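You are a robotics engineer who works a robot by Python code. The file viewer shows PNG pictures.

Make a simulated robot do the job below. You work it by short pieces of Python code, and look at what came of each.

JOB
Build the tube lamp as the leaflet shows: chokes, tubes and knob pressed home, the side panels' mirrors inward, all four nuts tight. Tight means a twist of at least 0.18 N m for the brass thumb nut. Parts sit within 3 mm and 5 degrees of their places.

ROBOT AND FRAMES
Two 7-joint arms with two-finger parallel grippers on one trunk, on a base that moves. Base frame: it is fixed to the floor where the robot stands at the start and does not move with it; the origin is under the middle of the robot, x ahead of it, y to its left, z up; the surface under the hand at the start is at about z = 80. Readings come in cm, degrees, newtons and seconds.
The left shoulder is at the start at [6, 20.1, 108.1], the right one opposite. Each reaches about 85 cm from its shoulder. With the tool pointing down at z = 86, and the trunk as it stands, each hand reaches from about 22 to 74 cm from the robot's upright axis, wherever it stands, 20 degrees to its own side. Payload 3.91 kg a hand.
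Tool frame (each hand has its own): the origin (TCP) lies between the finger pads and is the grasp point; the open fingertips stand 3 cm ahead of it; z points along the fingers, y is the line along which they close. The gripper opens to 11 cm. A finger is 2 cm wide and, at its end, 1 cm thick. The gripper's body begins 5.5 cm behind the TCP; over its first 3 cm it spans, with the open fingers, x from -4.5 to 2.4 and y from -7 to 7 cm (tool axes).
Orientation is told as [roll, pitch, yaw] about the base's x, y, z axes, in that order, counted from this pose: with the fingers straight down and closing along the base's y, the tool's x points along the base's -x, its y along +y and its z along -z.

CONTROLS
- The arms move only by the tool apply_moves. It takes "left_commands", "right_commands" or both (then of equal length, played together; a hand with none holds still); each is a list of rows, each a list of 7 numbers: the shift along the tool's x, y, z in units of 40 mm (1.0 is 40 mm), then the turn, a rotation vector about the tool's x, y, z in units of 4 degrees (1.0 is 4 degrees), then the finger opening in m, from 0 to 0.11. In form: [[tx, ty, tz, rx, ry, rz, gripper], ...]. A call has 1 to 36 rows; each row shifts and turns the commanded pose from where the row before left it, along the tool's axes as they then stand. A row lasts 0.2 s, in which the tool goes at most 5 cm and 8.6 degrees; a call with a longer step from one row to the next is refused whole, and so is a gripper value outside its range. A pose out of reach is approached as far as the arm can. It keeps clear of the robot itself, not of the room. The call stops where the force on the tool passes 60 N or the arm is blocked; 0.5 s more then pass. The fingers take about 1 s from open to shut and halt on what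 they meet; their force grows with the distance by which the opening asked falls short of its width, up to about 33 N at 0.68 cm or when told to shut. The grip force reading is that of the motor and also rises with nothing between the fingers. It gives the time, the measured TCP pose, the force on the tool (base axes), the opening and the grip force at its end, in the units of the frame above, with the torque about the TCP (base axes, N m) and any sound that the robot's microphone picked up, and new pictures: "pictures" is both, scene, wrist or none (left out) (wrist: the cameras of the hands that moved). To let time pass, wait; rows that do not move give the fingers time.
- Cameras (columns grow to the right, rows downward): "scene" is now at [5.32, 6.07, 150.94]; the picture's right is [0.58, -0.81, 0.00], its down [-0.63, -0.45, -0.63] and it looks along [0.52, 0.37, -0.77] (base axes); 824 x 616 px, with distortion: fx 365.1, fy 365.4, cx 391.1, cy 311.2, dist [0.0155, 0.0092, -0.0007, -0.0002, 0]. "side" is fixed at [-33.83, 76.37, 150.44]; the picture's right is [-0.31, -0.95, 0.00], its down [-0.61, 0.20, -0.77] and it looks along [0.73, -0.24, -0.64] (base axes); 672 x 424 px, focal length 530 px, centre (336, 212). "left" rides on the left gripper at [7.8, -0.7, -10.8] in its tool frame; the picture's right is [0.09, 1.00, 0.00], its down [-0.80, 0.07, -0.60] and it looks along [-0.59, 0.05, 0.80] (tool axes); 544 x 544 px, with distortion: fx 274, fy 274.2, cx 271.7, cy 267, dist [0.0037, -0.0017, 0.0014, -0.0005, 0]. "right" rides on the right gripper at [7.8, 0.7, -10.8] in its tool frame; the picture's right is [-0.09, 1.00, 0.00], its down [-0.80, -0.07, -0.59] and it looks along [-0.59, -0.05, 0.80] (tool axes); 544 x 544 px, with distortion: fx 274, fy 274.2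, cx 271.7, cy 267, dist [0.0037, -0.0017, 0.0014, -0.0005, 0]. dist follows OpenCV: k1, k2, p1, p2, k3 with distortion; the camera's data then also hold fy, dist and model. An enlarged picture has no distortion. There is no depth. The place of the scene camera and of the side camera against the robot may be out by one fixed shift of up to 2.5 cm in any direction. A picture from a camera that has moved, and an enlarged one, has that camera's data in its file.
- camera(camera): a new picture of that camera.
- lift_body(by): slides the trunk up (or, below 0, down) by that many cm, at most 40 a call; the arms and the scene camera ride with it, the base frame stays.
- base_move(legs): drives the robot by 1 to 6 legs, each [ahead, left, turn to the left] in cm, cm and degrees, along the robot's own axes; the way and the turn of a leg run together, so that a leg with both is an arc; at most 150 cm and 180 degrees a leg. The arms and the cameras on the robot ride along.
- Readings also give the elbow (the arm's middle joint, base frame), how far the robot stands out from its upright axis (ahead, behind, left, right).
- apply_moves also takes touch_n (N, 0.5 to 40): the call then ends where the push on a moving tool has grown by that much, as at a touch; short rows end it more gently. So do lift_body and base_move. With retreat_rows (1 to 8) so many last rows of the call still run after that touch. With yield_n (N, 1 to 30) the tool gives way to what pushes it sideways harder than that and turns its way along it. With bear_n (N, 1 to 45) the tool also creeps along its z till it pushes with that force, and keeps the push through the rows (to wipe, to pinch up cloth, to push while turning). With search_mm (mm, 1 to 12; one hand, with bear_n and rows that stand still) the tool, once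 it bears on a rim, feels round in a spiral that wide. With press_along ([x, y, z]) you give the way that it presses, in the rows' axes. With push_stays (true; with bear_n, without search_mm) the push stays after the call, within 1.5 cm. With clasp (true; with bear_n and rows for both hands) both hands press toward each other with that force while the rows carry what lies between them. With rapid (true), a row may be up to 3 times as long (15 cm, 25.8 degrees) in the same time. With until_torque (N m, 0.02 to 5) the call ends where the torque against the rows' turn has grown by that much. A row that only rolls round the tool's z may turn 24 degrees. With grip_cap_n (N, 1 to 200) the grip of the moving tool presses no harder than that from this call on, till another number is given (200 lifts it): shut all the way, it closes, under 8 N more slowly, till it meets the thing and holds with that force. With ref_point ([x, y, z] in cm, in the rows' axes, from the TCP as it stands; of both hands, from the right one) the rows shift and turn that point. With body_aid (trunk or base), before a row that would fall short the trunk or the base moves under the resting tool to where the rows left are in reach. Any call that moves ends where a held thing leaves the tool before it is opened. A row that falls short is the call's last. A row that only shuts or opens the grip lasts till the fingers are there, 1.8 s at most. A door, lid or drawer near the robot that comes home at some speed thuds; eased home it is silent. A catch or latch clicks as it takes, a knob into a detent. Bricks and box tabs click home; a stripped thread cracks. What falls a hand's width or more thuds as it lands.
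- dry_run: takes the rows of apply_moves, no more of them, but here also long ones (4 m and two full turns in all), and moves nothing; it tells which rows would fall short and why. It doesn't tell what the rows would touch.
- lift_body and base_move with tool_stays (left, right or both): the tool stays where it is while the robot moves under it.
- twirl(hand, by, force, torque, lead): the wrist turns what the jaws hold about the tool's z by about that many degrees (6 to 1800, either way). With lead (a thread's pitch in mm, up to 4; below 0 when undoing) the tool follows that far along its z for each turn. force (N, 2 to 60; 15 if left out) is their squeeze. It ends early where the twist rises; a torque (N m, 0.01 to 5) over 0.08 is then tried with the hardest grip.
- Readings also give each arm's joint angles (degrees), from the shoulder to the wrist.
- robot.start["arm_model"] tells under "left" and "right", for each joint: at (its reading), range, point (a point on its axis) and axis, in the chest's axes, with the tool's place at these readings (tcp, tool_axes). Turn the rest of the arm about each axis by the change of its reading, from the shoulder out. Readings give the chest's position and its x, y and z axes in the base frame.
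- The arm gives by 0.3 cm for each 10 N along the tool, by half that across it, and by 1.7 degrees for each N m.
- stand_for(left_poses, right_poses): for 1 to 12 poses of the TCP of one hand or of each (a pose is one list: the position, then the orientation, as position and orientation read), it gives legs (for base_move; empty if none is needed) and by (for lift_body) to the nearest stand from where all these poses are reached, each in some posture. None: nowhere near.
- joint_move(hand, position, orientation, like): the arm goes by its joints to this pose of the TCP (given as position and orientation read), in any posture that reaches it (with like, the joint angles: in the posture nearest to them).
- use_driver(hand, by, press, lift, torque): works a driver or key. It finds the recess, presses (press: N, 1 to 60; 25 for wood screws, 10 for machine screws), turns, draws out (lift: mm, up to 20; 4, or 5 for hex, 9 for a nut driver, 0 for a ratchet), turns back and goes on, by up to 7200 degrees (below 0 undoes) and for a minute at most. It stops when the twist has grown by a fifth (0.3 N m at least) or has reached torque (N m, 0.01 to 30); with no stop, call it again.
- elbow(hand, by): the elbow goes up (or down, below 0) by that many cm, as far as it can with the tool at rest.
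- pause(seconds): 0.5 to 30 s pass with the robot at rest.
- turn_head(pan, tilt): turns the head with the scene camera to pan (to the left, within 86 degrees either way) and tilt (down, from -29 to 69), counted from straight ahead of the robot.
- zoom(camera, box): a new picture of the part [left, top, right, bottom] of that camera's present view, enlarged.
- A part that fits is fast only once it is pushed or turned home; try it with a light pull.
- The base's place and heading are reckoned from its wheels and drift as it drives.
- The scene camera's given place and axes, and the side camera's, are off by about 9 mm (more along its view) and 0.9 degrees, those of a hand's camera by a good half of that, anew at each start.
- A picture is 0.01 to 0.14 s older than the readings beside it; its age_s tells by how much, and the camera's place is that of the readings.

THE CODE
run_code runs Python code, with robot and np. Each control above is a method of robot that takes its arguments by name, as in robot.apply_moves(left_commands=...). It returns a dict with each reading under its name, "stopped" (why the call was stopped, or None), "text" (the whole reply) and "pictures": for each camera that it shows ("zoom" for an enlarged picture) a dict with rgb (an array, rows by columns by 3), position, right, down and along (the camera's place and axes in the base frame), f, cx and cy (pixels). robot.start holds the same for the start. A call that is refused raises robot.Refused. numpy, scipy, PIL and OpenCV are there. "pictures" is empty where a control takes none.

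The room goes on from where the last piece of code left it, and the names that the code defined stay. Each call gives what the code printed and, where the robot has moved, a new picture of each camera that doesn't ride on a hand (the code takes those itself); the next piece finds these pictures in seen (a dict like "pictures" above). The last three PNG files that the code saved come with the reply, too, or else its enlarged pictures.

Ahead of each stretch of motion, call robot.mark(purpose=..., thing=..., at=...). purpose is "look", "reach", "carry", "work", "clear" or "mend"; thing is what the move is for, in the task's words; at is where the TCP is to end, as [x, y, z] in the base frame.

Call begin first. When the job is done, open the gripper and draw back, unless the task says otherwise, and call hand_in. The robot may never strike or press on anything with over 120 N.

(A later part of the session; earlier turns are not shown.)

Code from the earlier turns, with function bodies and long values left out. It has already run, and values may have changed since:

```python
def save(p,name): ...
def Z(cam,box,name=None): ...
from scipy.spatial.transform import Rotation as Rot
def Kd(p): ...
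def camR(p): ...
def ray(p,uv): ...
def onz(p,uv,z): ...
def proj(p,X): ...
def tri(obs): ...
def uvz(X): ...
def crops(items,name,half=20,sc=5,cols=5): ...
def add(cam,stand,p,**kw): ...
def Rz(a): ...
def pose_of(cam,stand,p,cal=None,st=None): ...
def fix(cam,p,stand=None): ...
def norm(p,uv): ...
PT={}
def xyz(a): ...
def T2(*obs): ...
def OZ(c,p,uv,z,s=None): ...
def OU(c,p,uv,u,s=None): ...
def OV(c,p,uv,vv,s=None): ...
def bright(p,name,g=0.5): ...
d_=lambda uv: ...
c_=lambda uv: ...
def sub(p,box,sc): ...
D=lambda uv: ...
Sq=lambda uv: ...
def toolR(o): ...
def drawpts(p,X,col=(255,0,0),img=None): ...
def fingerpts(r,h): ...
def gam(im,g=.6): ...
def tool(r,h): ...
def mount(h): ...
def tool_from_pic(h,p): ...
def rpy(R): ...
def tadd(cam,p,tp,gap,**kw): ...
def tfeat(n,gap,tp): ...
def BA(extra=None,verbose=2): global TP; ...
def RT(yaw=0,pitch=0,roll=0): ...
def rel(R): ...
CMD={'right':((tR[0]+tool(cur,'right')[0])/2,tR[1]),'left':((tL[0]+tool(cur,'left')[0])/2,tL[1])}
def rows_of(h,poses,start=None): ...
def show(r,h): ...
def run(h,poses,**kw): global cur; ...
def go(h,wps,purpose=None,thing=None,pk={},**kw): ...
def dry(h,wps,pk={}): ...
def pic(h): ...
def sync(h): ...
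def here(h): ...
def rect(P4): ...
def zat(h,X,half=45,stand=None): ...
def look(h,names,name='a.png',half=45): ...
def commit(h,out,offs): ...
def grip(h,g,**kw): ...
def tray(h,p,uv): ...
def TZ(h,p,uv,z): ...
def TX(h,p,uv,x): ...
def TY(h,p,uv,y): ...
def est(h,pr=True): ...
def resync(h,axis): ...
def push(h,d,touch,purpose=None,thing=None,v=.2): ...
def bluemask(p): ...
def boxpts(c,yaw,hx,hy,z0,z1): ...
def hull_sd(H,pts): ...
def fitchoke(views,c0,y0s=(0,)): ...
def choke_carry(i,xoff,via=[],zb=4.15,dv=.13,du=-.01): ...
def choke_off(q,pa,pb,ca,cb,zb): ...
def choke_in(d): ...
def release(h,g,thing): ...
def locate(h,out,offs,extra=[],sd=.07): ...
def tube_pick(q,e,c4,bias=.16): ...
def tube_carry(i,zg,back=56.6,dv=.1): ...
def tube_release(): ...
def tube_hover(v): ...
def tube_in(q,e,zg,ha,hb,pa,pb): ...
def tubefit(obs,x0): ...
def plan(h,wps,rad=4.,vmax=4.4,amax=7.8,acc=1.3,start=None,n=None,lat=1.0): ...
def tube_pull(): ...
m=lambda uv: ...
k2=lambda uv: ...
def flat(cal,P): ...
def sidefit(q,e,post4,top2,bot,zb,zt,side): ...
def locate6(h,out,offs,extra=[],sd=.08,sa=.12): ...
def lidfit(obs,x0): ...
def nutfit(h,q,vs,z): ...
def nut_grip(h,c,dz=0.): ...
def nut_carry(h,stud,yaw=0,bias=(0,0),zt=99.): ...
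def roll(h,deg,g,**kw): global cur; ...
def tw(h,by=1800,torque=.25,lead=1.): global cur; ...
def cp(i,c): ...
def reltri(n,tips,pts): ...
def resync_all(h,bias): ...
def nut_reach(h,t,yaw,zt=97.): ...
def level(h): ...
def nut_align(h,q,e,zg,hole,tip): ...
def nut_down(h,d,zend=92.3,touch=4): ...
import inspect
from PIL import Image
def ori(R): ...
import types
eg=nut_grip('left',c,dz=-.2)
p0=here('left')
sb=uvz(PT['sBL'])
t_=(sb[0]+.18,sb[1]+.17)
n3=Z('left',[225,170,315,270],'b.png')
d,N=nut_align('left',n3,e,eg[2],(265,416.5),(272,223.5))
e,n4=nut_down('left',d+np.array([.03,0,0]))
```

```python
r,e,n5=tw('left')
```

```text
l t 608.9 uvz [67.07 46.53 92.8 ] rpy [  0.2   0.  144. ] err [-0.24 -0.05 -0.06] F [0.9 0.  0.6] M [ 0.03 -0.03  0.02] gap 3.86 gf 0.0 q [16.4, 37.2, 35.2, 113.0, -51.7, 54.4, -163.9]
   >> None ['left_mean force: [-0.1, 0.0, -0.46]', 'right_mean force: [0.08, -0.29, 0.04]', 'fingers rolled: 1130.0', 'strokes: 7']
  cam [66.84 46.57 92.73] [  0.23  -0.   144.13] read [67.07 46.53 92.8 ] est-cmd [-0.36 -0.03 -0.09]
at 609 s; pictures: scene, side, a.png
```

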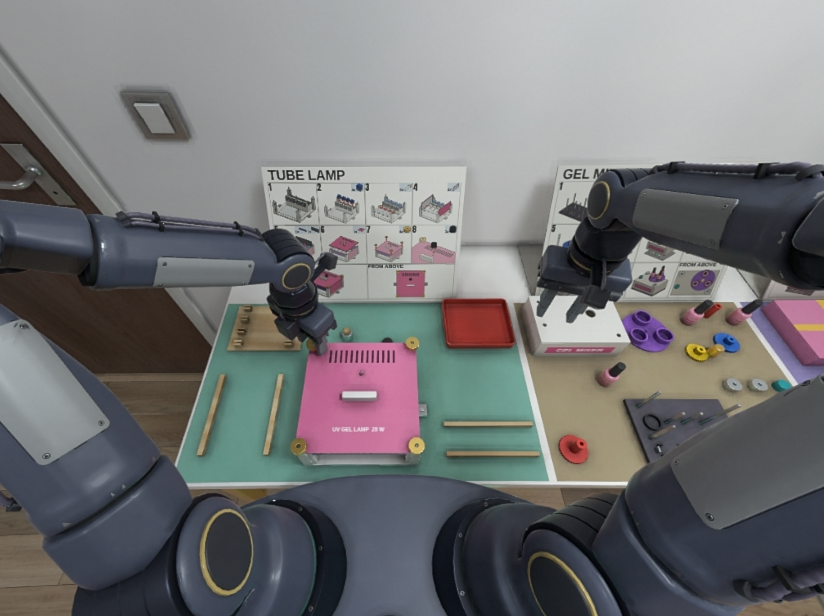

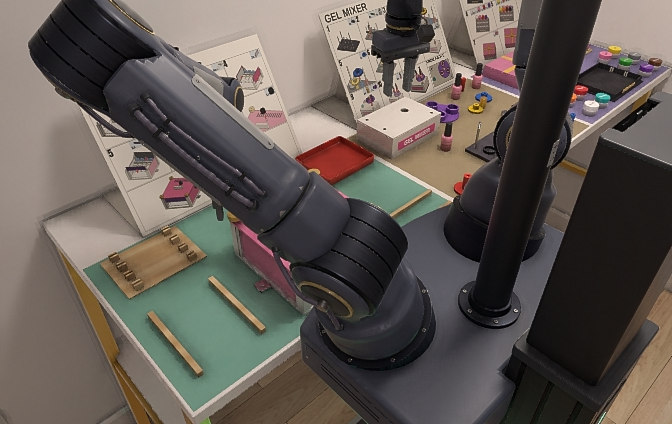

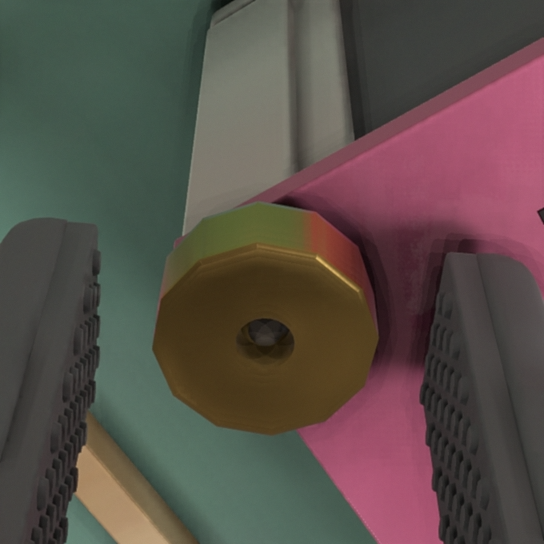

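```python
r,e,n6=tw('left');print(r['stopped'])
```

```text
l t 642.9 uvz [67.11 46.54 92.85] rpy [  -0.3   -0.5 -139.8] err [-0.2  -0.04 -0.01] F [0.4 0.  0.6] M [ 0.05 -0.01 -0.01] gap 3.78 gf 0.0 q [4.1, 33.7, 19.2, 112.5, -41.5, 48.7, -95.8]
   >> the twist at the wrist rose to the torque asked for ['left_mean force: [-0.01, 0.02, -0.26]', 'right_mean force: [0.06, -0.23, 0.16]', 'fingers rolled: 308.0', 'strokes: 4', 'stopped: the twist at the wrist rose to the torque asked for']
  cam [67.03 46.46 92.82] [  -0.25   -0.52 -139.82] read [67.11 46.54 92.85] est-cmd [-0.24 -0.08 -0.03]
the twist at the wrist rose to the torque asked for
at 643 s; pictures: scene, side, a.png
```

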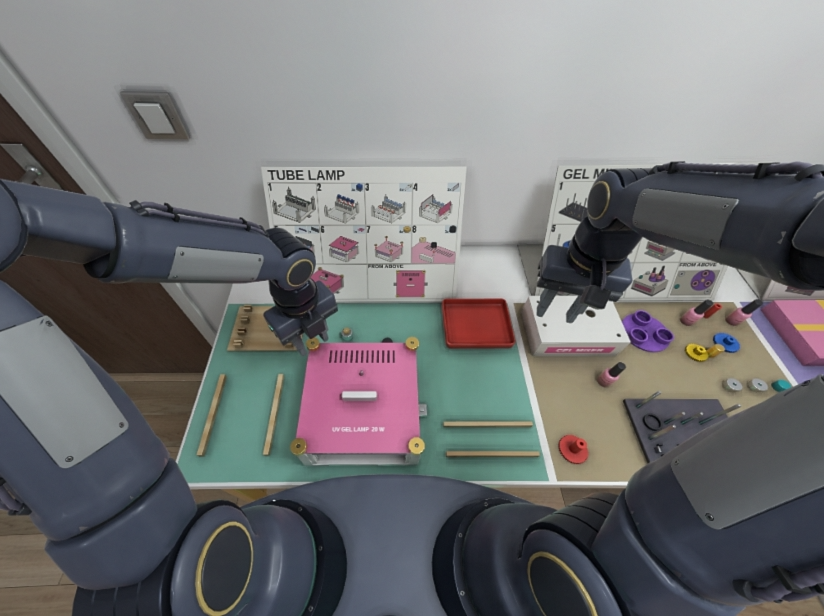

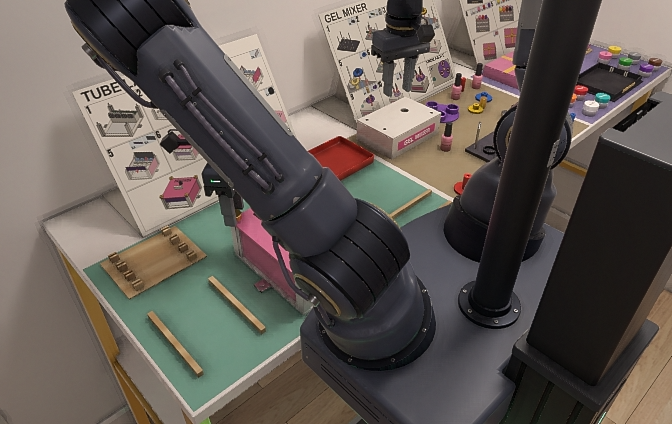

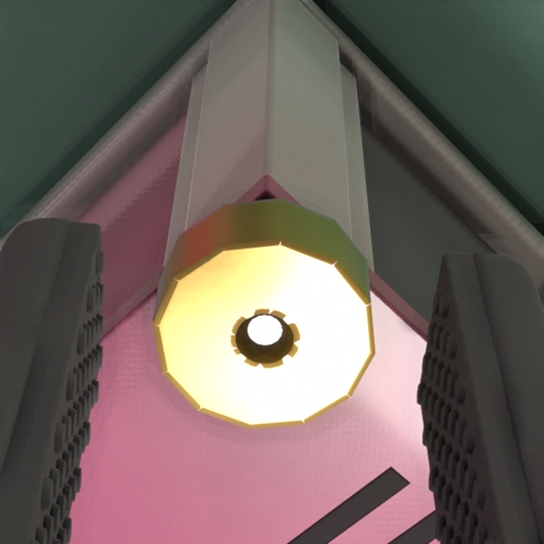

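```python
resync_all('left',(-.22,-.1,0));p0=here('left');kb=uvz(PT['knob']);print(p0,kb)
t_=(kb[0]+.17,kb[1]+.16)
ps=plan('left',[((p0[0],p0[1],97.5),),((t_[0],t_[1],97.5),RT(0),.04),((t_[0],t_[1],83.5),)],rad=[2,3])
print(len(ps),[ (uvz(p_).round(1).tolist(),round(rel(R_)[2])) for p_,R_,g_ in ps])
print(robot.dry_run(left_commands=rows_of('left',ps))['text'])
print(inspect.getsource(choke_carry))
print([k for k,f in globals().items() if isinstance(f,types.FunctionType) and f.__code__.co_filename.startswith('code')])
```

```text
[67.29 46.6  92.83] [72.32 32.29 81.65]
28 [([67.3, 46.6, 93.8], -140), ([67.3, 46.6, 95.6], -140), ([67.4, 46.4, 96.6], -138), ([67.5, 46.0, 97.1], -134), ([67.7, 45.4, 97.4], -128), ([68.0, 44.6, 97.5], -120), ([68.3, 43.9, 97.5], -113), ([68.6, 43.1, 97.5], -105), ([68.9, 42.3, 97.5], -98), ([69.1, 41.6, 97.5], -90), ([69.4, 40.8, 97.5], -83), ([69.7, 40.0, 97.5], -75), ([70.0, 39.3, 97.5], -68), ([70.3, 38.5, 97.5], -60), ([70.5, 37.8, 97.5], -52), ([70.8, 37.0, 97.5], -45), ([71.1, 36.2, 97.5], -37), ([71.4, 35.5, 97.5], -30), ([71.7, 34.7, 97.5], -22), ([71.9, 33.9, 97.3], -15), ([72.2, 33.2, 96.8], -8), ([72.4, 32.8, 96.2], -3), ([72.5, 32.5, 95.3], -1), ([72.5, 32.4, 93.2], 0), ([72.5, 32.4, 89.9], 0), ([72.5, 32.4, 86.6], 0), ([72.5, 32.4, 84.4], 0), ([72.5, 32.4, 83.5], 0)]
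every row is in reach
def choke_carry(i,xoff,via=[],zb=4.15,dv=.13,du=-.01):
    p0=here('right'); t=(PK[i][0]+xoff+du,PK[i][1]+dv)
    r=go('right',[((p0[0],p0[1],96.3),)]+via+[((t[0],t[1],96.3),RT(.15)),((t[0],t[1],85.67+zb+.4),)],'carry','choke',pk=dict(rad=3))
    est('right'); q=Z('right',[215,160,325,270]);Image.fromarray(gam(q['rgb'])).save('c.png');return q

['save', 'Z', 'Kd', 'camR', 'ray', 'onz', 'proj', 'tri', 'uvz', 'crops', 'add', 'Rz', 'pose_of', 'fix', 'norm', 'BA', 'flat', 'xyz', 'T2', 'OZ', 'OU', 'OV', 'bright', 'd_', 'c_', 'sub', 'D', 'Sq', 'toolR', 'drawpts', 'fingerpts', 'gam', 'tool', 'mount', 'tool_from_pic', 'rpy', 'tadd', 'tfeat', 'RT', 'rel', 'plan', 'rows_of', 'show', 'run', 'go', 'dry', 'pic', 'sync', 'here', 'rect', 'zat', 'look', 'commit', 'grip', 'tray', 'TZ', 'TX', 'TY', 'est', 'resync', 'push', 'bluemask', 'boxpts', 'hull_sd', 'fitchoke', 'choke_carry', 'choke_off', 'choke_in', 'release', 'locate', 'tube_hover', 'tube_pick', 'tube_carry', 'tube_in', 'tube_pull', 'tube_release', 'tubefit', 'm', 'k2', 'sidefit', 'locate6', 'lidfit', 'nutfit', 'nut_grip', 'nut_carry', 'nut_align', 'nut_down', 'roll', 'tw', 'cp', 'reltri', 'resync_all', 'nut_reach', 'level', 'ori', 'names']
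at 643 s; pictures: scene, side
```

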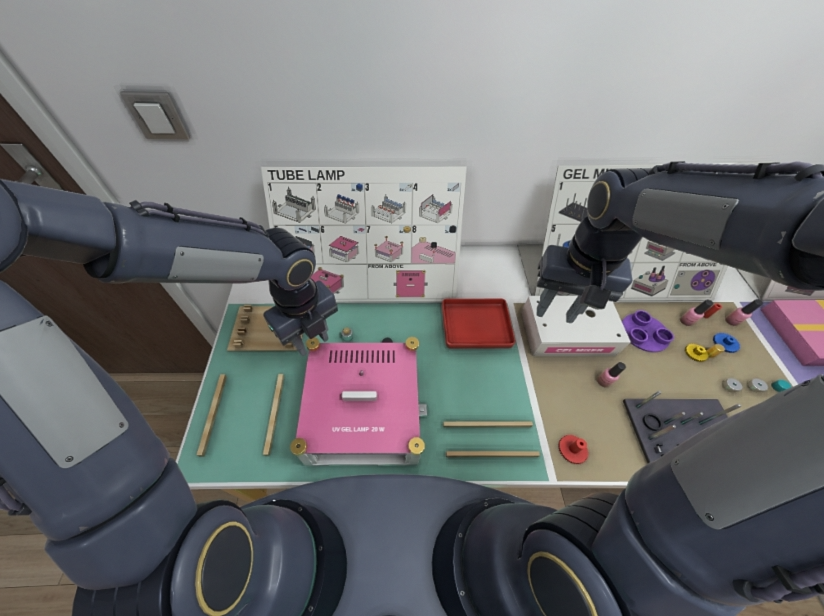

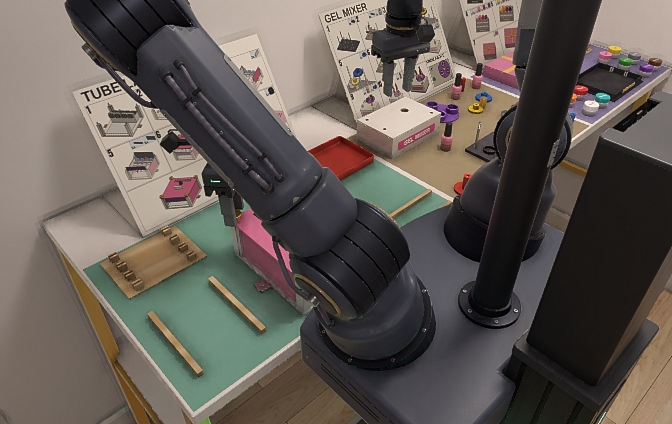

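```python
r=go('left',[((p0[0],p0[1],97.5),),((t_[0],t_[1],97.5),RT(0),.04),((t_[0],t_[1],87.5),)],'reach','knob',pk=dict(rad=[2,3]))
e,_=est('left');k1=Z('left',[220,160,320,260]);Image.fromarray(gam(k1['rgb'])).save('a.png');save(pic('left'),'b.png')
```

```text
l t 648.7 uvz [72.4  32.23 87.3 ] rpy [-0.1 -0.1 -0.1] err [-0.08 -0.22 -0.2 ] F [ 0.   0.3 -0.6] M [0.02 0.01 0.01] gap 4.01 gf 0.0 q [-30.3, 55.1, -8.2, 92.7, -17.0, 42.3, 38.4]
   >> None ["left joints allow a turn about the tool's z of: [240.0, -190.0]"]
  cam [72.34 32.27 87.41] [-0.03 -0.03 -0.05] read [72.4  32.23 87.3 ] est-cmd [-0.12 -0.2  -0.14]
at 649 s; pictures: scene, side, a.png, b.png
```

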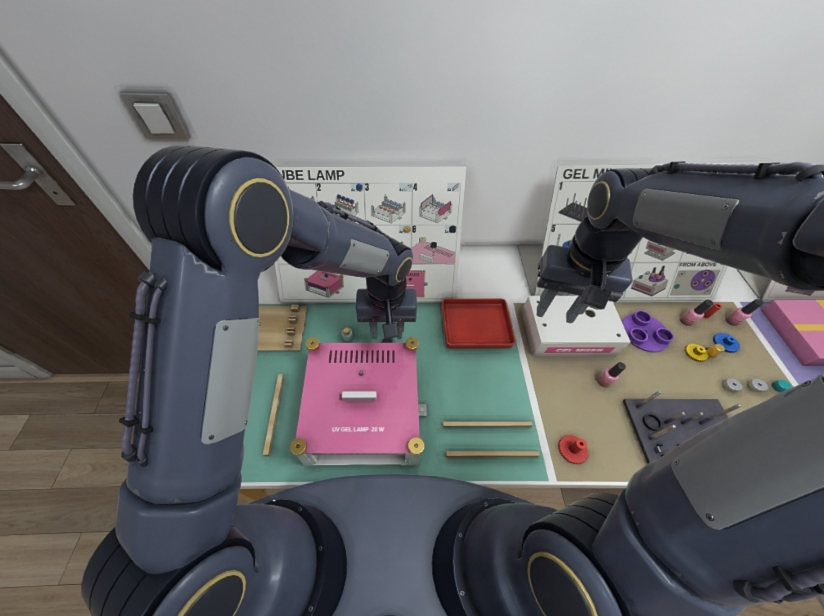

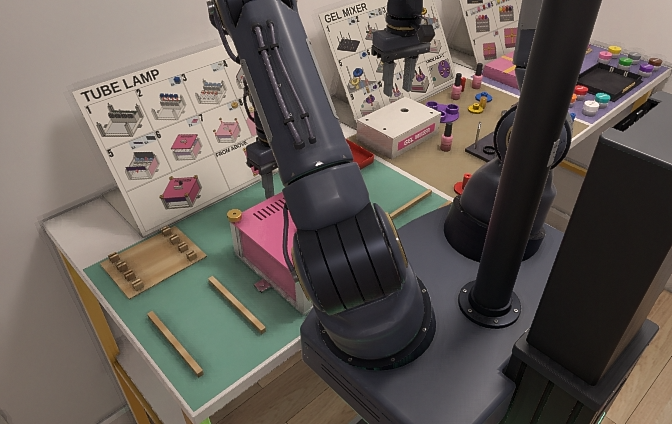

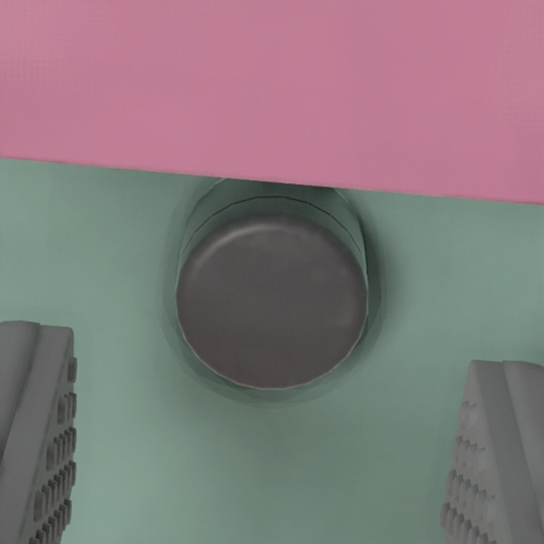

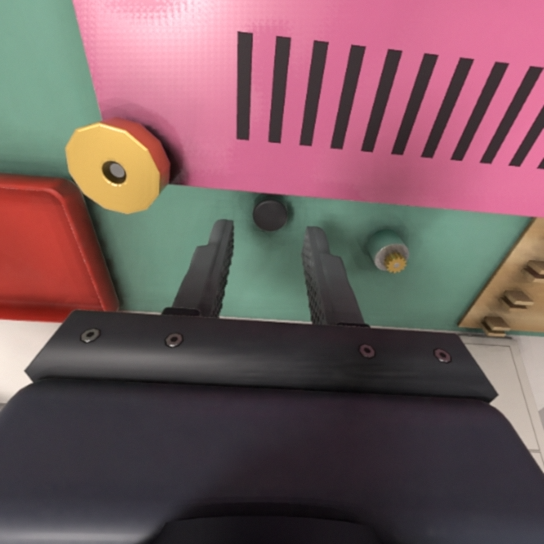

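```python
def circ(h,p,pts,z):
    P=np.array([TZ(h,p,uv,z) for uv in pts])[:,:2]
    a=np.linalg.lstsq(np.c_[2*P,np.ones(len(P))],(P**2).sum(1),rcond=None)[0];r_=np.sqrt(a[2]+a[0]**2+a[1]**2)
    return np.array([a[0],a[1],z]),r_,(np.linalg.norm(P-a[:2],axis=1)-r_).round(3)
kp=[(176,298),(186,339),(217,373),(272,389),(322,376),(357,343),(368,305),(358,261),(322,226),(272,214),(222,227),(187,259)]
c,rk,res=circ('left',k1,kp,e[2]-81.6);print(c,rk,res)
P,R=CMD['left'];tgt=uvz(P+R@np.array([c[0],c[1],0]));tgt[2]=83.55
r=go('left',[(tgt,)],pk=dict(vmax=1.8,acc=.9))
r=grip('left',0.);eg,_=est('left');k2_=Z('left',[220,180,320,280]);Image.fromarray(gam(k2_['rgb'])).save('a.png')
```

```text
[0.09 0.05 5.76] 1.1776905347000295 [ 0.   -0.    0.   -0.   -0.01  0.   -0.    0.01  0.   -0.01 -0.01  0.01]
l t 649.9 uvz [72.22 32.37 83.44] rpy [-0.1  0.  -0.1] err [-0.17 -0.13 -0.11] F [-0.3 -0.4  0.1] M [-0.03  0.03 -0.02] gap 4.01 gf 0.1 q [-29.3, 60.1, -8.9, 92.6, -17.5, 37.2, 38.8]
   >> None ["left joints allow a turn about the tool's z of: [240.0, -190.0]"]
l t 650.7 uvz [72.22 32.4  83.47] rpy [ 0.   0.  -0.1] err [-0.17 -0.09 -0.08] F [-0.6 -0.1 -0.6] M [-0.02  0.01  0.01] gap 2.29 gf 33.2 q [-29.3, 60.0, -8.9, 92.7, -17.5, 37.3, 38.8]
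   >> None ['left_mean force: [0.01, 0.15, -0.08]', 'right_mean force: [-0.2, 0.27, -0.03]', "left joints allow a turn about the tool's z of: [240.0, -190.0]"]
  cam [72.09 32.28 83.54] [-0.03 -0.01 -0.18] read [72.22 32.4  83.47] est-cmd [-0.24 -0.15 -0.04]
at 651 s; pictures: scene, side, a.png
```

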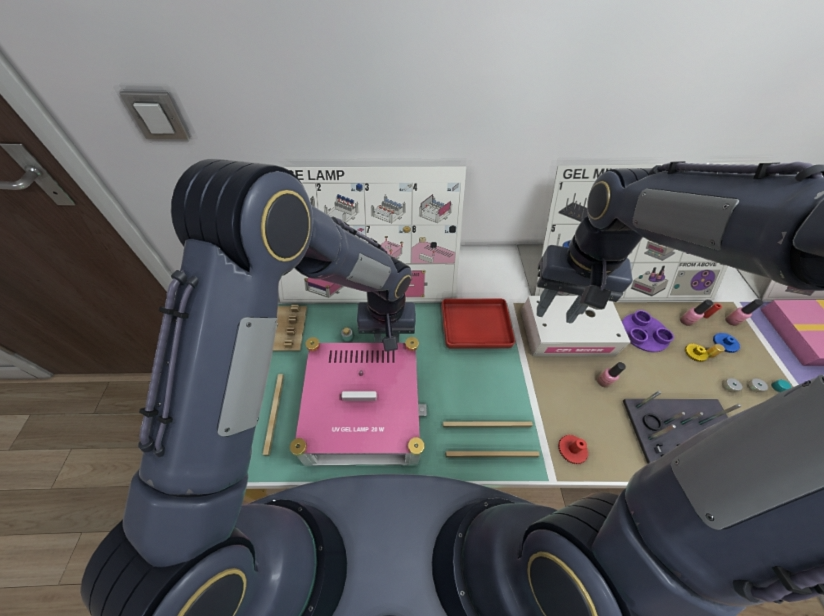

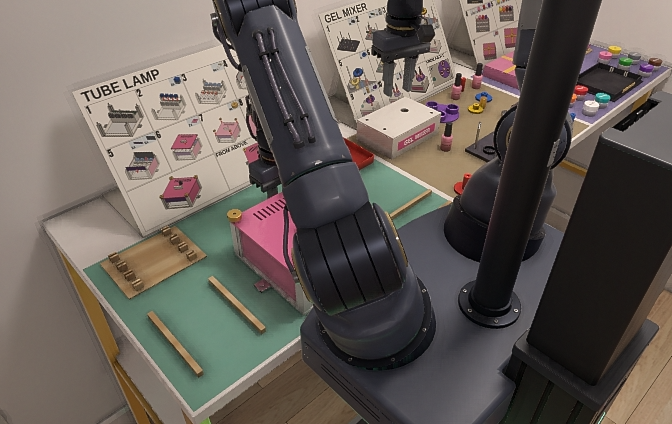

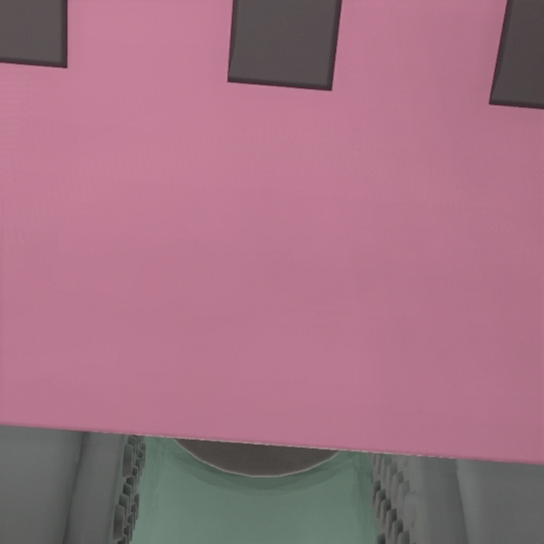

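```python
p0=here('left');sh_=uvz(PT['shaft']);t_=(sh_[0]+.14,sh_[1]+.15)
r=go('left',[((p0[0],p0[1],98.5),),((t_[0],t_[1],98.5),),((t_[0],t_[1],96.8),)],'carry','knob',pk=dict(rad=[3.5,1.5]))
e,_=est('left');k3=Z('left',[225,170,315,270]);Image.fromarray(gam(k3['rgb'])).save('a.png')
k3s=zat('scene',xyz(e+[0,0,-4]),25);save(k3s,'b.png')
```

```text
l t 653.7 uvz [61.25 36.78 96.75] rpy [ 0.   0.  -0.1] err [-0.17 -0.27 -0.05] F [-0.9  0.5 -1.1] M [ 0.01 -0.    0.02] gap 2.29 gf 32.8 q [-37.9, 29.7, -9.1, 116.7, -18.1, 45.4, 43.5]
   >> None ["left joints allow a turn about the tool's z of: [260.0, -200.0]"]
  cam [61.15 36.88 96.88] [-0.12  0.14 -0.13] read [61.25 36.78 96.75] est-cmd [-0.22 -0.22  0.01]
at 654 s; pictures: scene, side, a.png, b.png
```

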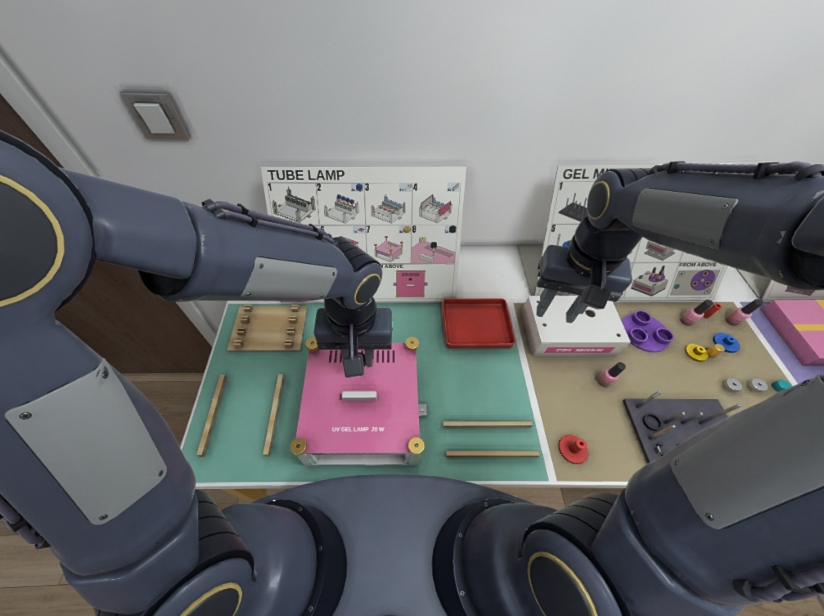

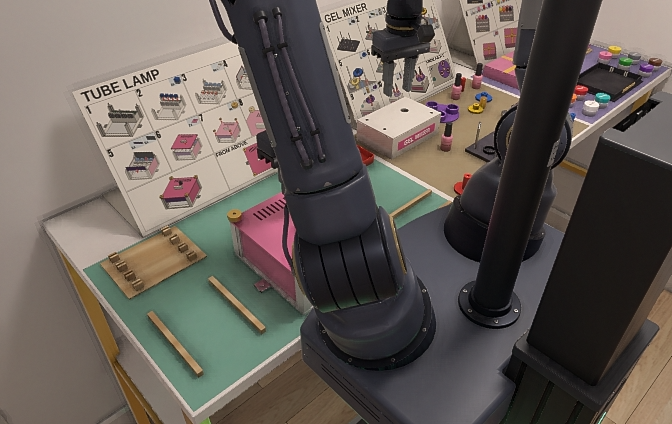

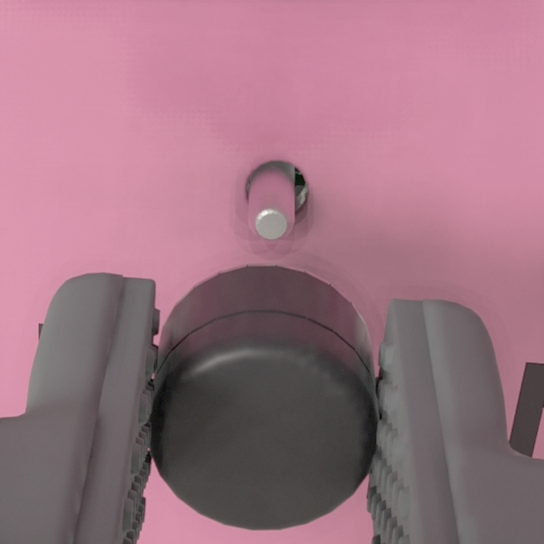

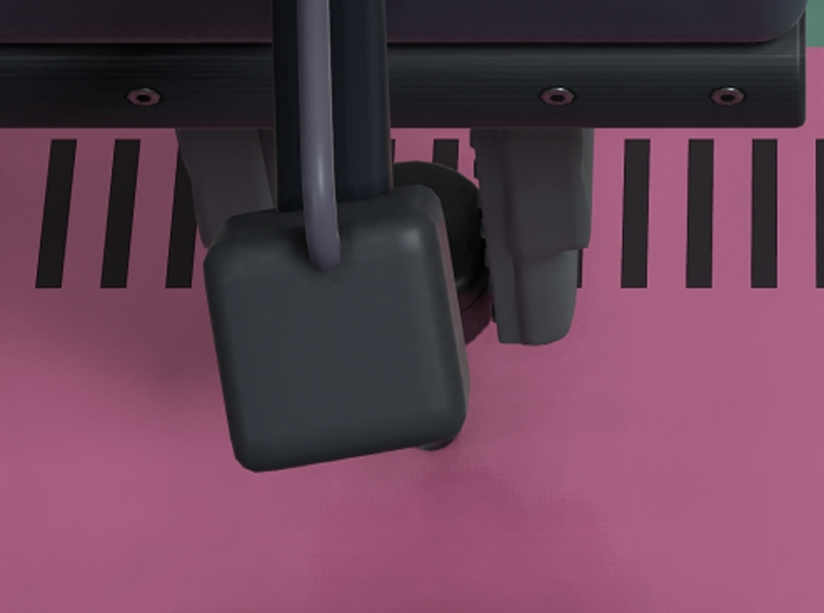

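```python
zb=eg[2]-80.03
cb=circ('left',k3,[(163,327),(185,296),(220,274),(245,266),(280,265),(312,274),(345,297),(365,327)],zb);print(cb)
ct=circ('left',k3,[(152,440),(158,467),(178,496),(215,519),(250,528),(283,529),(315,520),(353,492),(370,466),(377,435)],zb-1.6);print(ct)
S=TZ('left',k3,(271,224.5),e[2]-90.13);print('shaft',S,'lid hole',TZ('left',k3,(277,190),e[2]-88.99))
Rm=est('left',False)[1];N=np.array([(cb[0][0]+ct[0][0])/2,(cb[0][1]+ct[0][1])/2,zb])
Rl=Rot.from_rotvec(np.cross(Rm[:,2],[0,0,-1.])).as_matrix()@Rm
d=uvz(Rm@S-Rl@N);d[2]=0;print('d',d,'by landmark',uvz(PT['shaft'])-e)
```

```text
(array([-0.16,  0.  ,  3.48]), np.float64(1.1885087920634614), array([ 0.01, -0.01, -0.01,  0.  ,  0.01,  0.01, -0.  , -0.  ]))
(array([-0.15,  0.01,  1.88]), np.float64(1.1554012618224747), array([-0.  ,  0.  ,  0.01, -0.01, -0.01,  0.01,  0.01, -0.01, -0.  ,  0.01]))
shaft [-0.01  0.03  6.68] lid hole [-0.03  0.11  7.82]
d [-0.16  0.01  0.  ] by landmark [ 0.08  0.07 -6.7 ]
at 654 s; pictures: none, as the robot has not moved
```

```python
p0=here('left')
r=go('left',[(p0+d+[0,0,-1.3],level('left')),((p0[0]+d[0],p0[1]+d[1],92.2),)],'work','knob',pk=dict(rad=.4,vmax=.35,acc=.25),touch_n=12)
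if r['stopped']: print(resync('left',[0,0,1]))
e,_=est('left');k4=Z('left',[225,170,315,270]);Image.fromarray(gam(k4['rgb'])).save('a.png');print(r['text'])
```

```text
l t 657.5 uvz [60.96 37.01 92.5 ] rpy [ 0.   0.  -0.1] err [-0.3  -0.05  0.3 ] F [-0.   1.6  3. ] M [0.08 0.02 0.01] gap 2.29 gf 33.0 q [-37.0, 35.6, -10.2, 118.7, -19.6, 37.3, 44.6]
   >> stopped in row 15 (left hand): the force on the tool changed by as much as was asked; the commanded pose now lies on the row's line, as far along as the tool got ["left joints allow a turn about the tool's z of: [250.0, -200.0]", 'heard: snap', "stopped in row 15 (left hand): the force on the tool changed by as much as was asked; the commanded pose now lies on the row's line, as far along as the tool got"]
[61.25 37.06 92.49]
  cam [60.95 36.92 92.47] [ 0.09 -0.03 -0.23] read [60.96 37.01 92.5 ] est-cmd [-0.3 -0.1  0. ]
time: 657.5
left_position: [39.21, 59.57, 92.5]
left_orientation: [0.0, 0.0, 25.3]
left_ft_force: [-0.7, 1.4, 3.0]
left_wrist_torque: [0.07, 0.05, 0.01]
left_finger_gap: 2.29
left_gripper_force: 33.0
left_joint angles: [-37.0, 35.6, -10.2, 118.7, -19.6, 37.3, 44.6]
left_elbow: [21.23, 65.57, 138.09]
right_position: [58.79, 32.14, 102.76]
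right_orientation: [0.4, 0.1, 10.5]
right_ft_force: [0.2, -0.4, -0.4]
right_wrist_torque: [0.0, 0.0, -0.01]
right_finger_gap: 3.71
right_gripper_force: 0.0
right_joint angles: [-19.8, 14.9, -27.5, 106.7, -15.0, 58.4, 15.9]
right_elbow: [34.71, 20.03, 139.82]
left joints allow a turn about the tool's z of: [250.0, -200.0]
trunk travel left (down, up): [-52.5, 6.5]
robot x, y, heading: [9.84, 39.73, 25.5]
stands out: [45.7, 28.7, 29.8, 34.4]
chest position: [9.73, 39.76, 107.96]
chest axes: [[0.9027, 0.4303, -0.0015], [-0.4303, 0.9027, 0.0004], [0.0015, 0.0003, 1.0]]
head pan, tilt: [0.0, 56.0]
heard: snap
stopped in row 15 (left hand): the force on the tool changed by as much as was asked; the commanded pose now lies on the row's line, as far along as the tool got
at 658 s; pictures: scene, side, a.png
```

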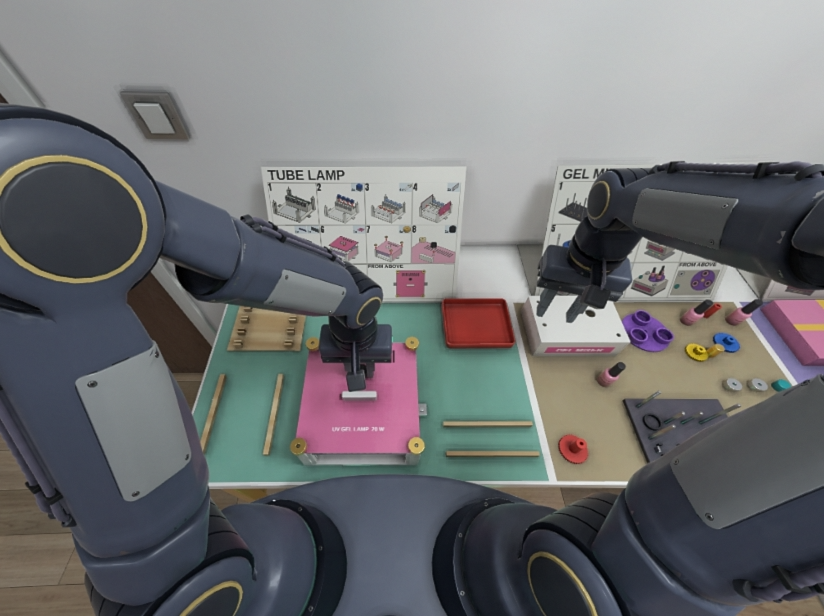

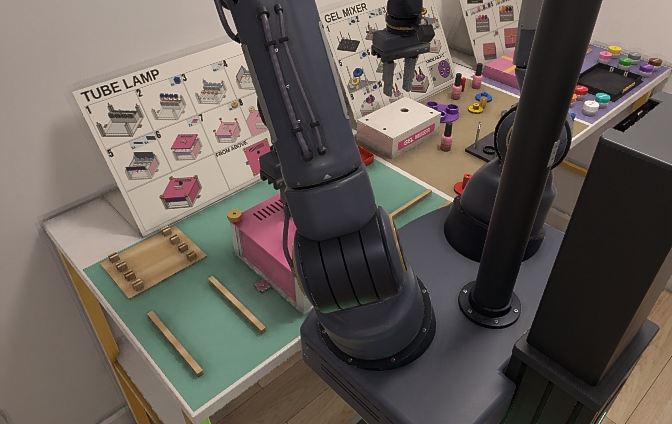

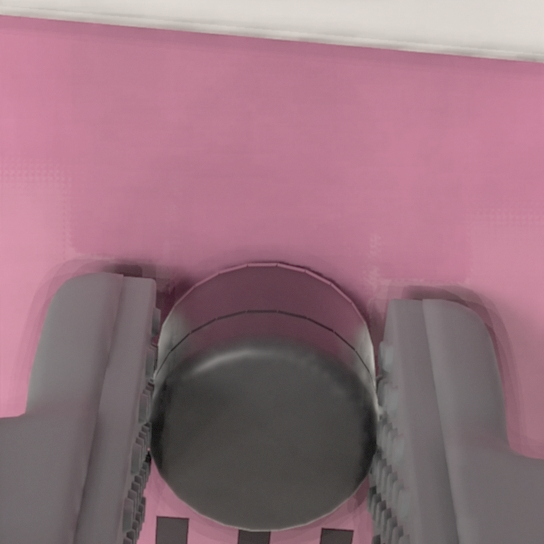

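```python
P,R=CMD['left'];robot.mark(purpose='work',thing='knob',at=[round(float(x),1) for x in P+[0,0,.2]])
r=run('left',[(P+[0,0,.1],R,0.),(P+[0,0,.2],R,0.),(P+[0,0,.2],R,0.),(P+[0,0,.2],R,0.),(P+[0,0,.2],R,0.)])
e,_=est('left');k5=Z('left',[225,170,315,270]);Image.fromarray(gam(k5['rgb'])).save('a.png')
```

```text
l t 659.1 uvz [61.15 36.85 92.73] rpy [ 0.   0.  -0.1] err [-0.11 -0.21  0.04] F [-0.6  1.1  1. ] M [ 0.05 -0.   -0.02] gap 2.29 gf 33.2 q [-37.1, 35.3, -10.2, 118.6, -19.5, 37.7, 44.6]
   >> None ['left_mean force: [-0.01, 1.31, -2.62]', 'right_mean force: [-0.11, 0.03, -0.1]', "left joints allow a turn about the tool's z of: [250.0, -200.0]", 'heard: pop']
  cam [61.   36.93 92.82] [ 0.09  0.12 -0.09] read [61.15 36.85 92.73] est-cmd [-0.18 -0.18  0.09]
at 659 s; pictures: scene, side, a.png
```

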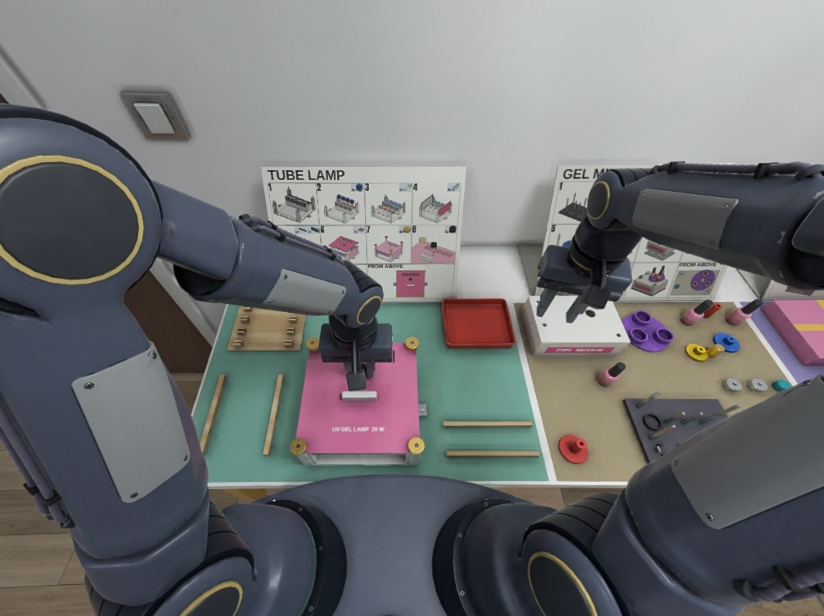

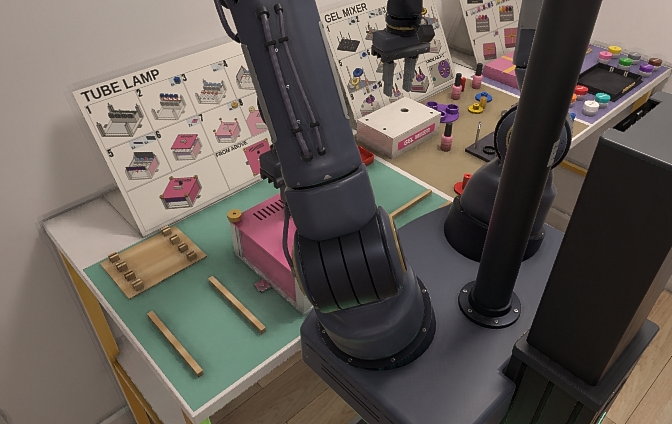

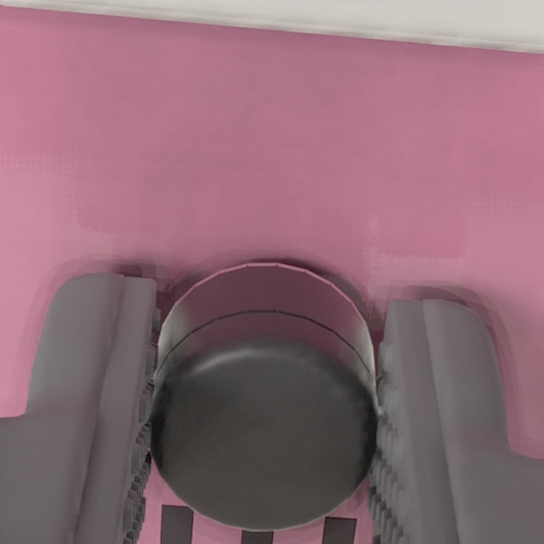

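```python
p0=here('left')
r=go('left',[((p0[0],p0[1]+.05,93.85),)],'mend','knob',pk=dict(vmax=.6,acc=.5))
e,_=est('left')
p0=here('left')
r=go('left',[((p0[0],p0[1],92.0),)],'mend','knob',pk=dict(vmax=.25,acc=.25),touch_n=14)
if r['stopped']: print(resync('left',[0,0,1]))
r=robot.pause(seconds=.5);cur=r;show(r,'left')
e,_=est('left');k6=Z('left',[225,170,315,270]);Image.fromarray(gam(k6['rgb'])).save('a.png')
```

```text
l t 660.8 uvz [60.93 36.79 93.69] rpy [ 0.   0.  -0.1] err [-0.32 -0.32 -0.16] F [-0.2  0.2 -0.7] M [ 0.01 -0.06  0.  ] gap 2.29 gf 33.3 q [-37.4, 33.6, -9.9, 118.6, -19.1, 39.6, 44.3]
   >> None ["left joints allow a turn about the tool's z of: [250.0, -200.0]"]
  cam [60.83 36.97 93.7 ] [-0.04 -0.02 -0.07] read [60.93 36.79 93.69] est-cmd [-0.38 -0.23 -0.15]
l t 663.1 uvz [61.11 37.06 92.49] rpy [-0.  -0.1 -0.1] err [-0.14 -0.05  0.49] F [2.7 2.2 2.7] M [ 0.02 -0.02  0.03] gap 2.29 gf 32.9 q [-37.1, 35.6, -10.4, 118.9, -19.7, 37.1, 44.8]
   >> stopped in row 8 (left hand): the force on the tool changed by as much as was asked; the commanded pose now lies on the row's line, as far along as the tool got ["left joints allow a turn about the tool's z of: [260.0, -200.0]", 'heard: snap', "stopped in row 8 (left hand): the force on the tool changed by as much as was asked; the commanded pose now lies on the row's line, as far along as the tool got"]
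[61.25 37.11 92.55]
l t 663.6 uvz [61.11 37.06 92.49] rpy [ 0.  -0.2 -0.1] err [-0.14 -0.05 -0.06] F [2.9 1.7 2.2] M [ 0.02 -0.02  0.01] gap 2.29 gf 33.1 q [-37.2, 35.6, -10.4, 118.9, -19.7, 37.0, 44.8]
   >> None ['left_mean force: [2.48, 3.34, 2.02]', 'right_mean force: [-0.34, 0.29, -0.21]']
  cam [60.97 36.96 92.61] [ 0.05 -0.15 -0.02] read [61.11 37.06 92.49] est-cmd [-0.21 -0.1   0.  ]
at 664 s; pictures: scene, side, a.png
```

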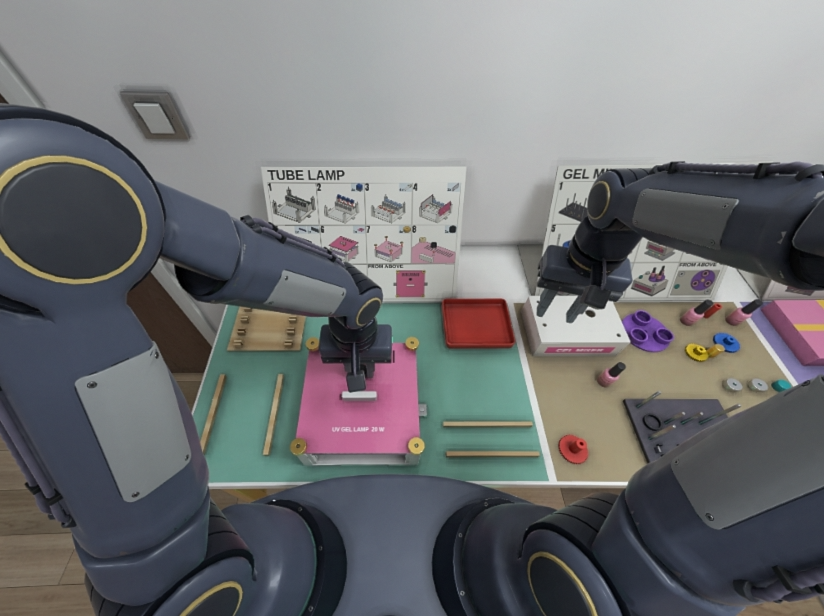

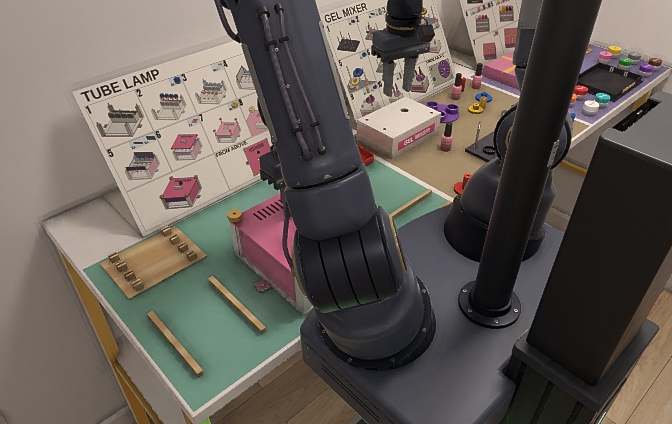

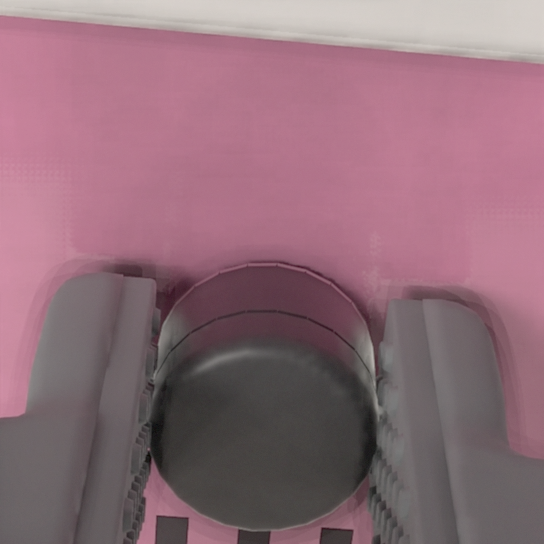

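```python
P,R=CMD['left'];robot.mark(purpose='work',thing='knob',at=[round(float(x),1) for x in P+[0,0,.1]])
r=run('left',[(P+[0,0,.025*i],R,0.) for i in range(1,11)],touch_n=3.6)
if r['stopped']: print(resync('left',[0,0,1]))
e,_=est('left');k7=Z('left',[225,170,315,270]);Image.fromarray(gam(k7['rgb'])).save('a.png')
```

```text
l t 665.6 uvz [61.11 37.06 92.49] rpy [-0.1 -0.1 -0.2] err [-0.14 -0.05 -0.31] F [ 0.5 -2.1 -0.9] M [-0.03 -0.03  0.  ] gap 2.29 gf 33.4 q [-37.0, 35.5, -10.3, 118.9, -19.6, 37.0, 44.6]
   >> stopped in row 8 (left hand): the force on the tool changed by as much as was asked; the commanded pose now lies on the row's line, as far along as the tool got ["left joints allow a turn about the tool's z of: [250.0, -200.0]", "stopped in row 8 (left hand): the force on the tool changed by as much as was asked; the commanded pose now lies on the row's line, as far along as the tool got"]
[61.25 37.11 92.55]
  cam [60.97 36.97 92.61] [-0.04 -0.11 -0.06] read [61.11 37.06 92.49] est-cmd [-0.21 -0.1   0.  ]
at 666 s; pictures: scene, side, a.png
```

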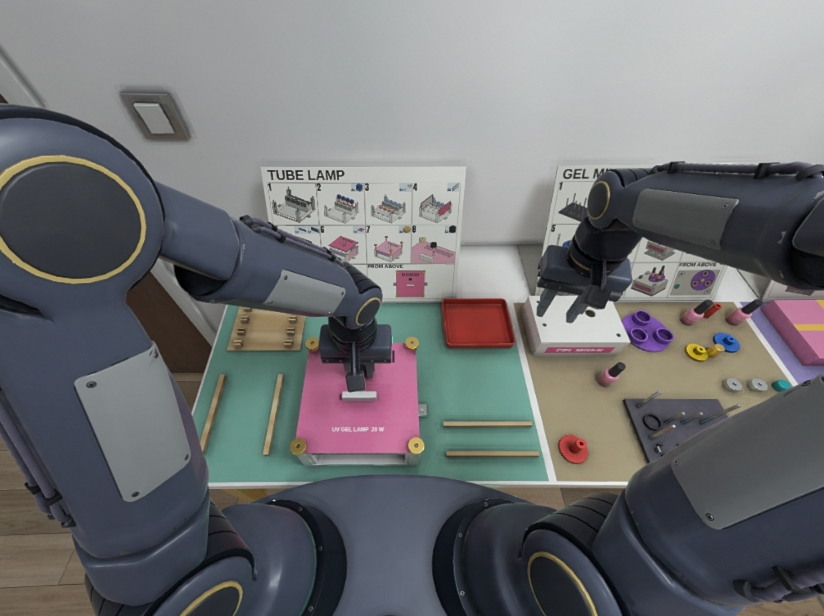

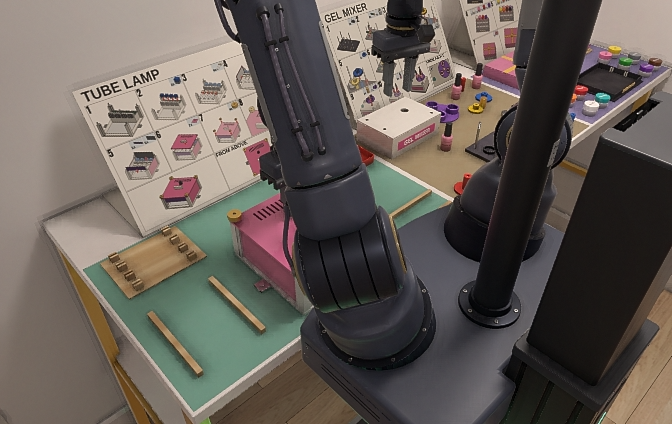

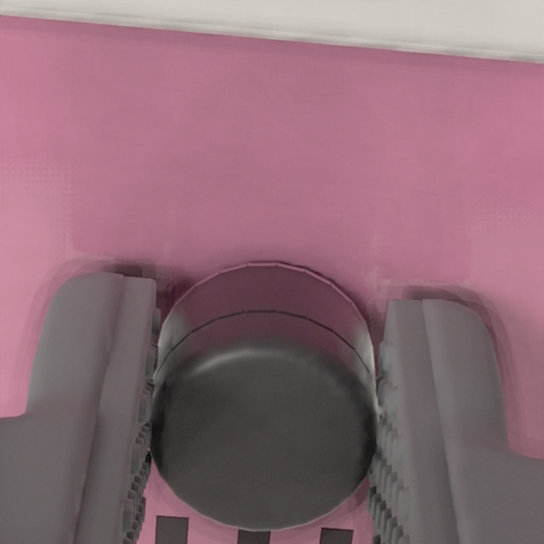

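```python
r=release('left',.042,'knob')
p0=here('left')
r=go('left',[((p0[0],p0[1],101),),((62,64,104),)],'clear','knob',pk=dict(rad=[4]))
f1=zat('scene',xyz((58,37,88)),80);save(f1,'a.png')
f2=zat('side',xyz((58,37,86)),70);save(f2,'b.png')
save(pic('left'),'c.png')
```

```text
l t 666.6 uvz [61.06 36.88 92.51] rpy [ 0.   0.  -0.2] err [-0.19 -0.23 -0.04] F [-0.5 -1.3 -0.4] M [ 0.   -0.01 -0.02] gap 4.17 gf 0.0 q [-37.0, 35.5, -10.3, 119.0, -19.6, 37.1, 44.6]
   >> None ['left_mean force: [1.18, -0.43, -0.93]', 'right_mean force: [-0.16, 0.11, -0.16]', "left joints allow a turn about the tool's z of: [250.0, -200.0]"]
l t 670.2 uvz [ 61.78  63.78 104.04] rpy [-0.1 -0.1 -0.2] err [-0.22 -0.22  0.04] F [-0.2  0.1 -0.3] M [-0.03 -0.01 -0.01] gap 4.17 gf 0.1 q [-12.0, 4.6, -23.5, 112.5, -20.4, 60.6, -2.0]
   >> None ["left joints allow a turn about the tool's z of: [170.0, -170.0]"]
at 670 s; pictures: scene, side, a.png, b.png, c.png
```

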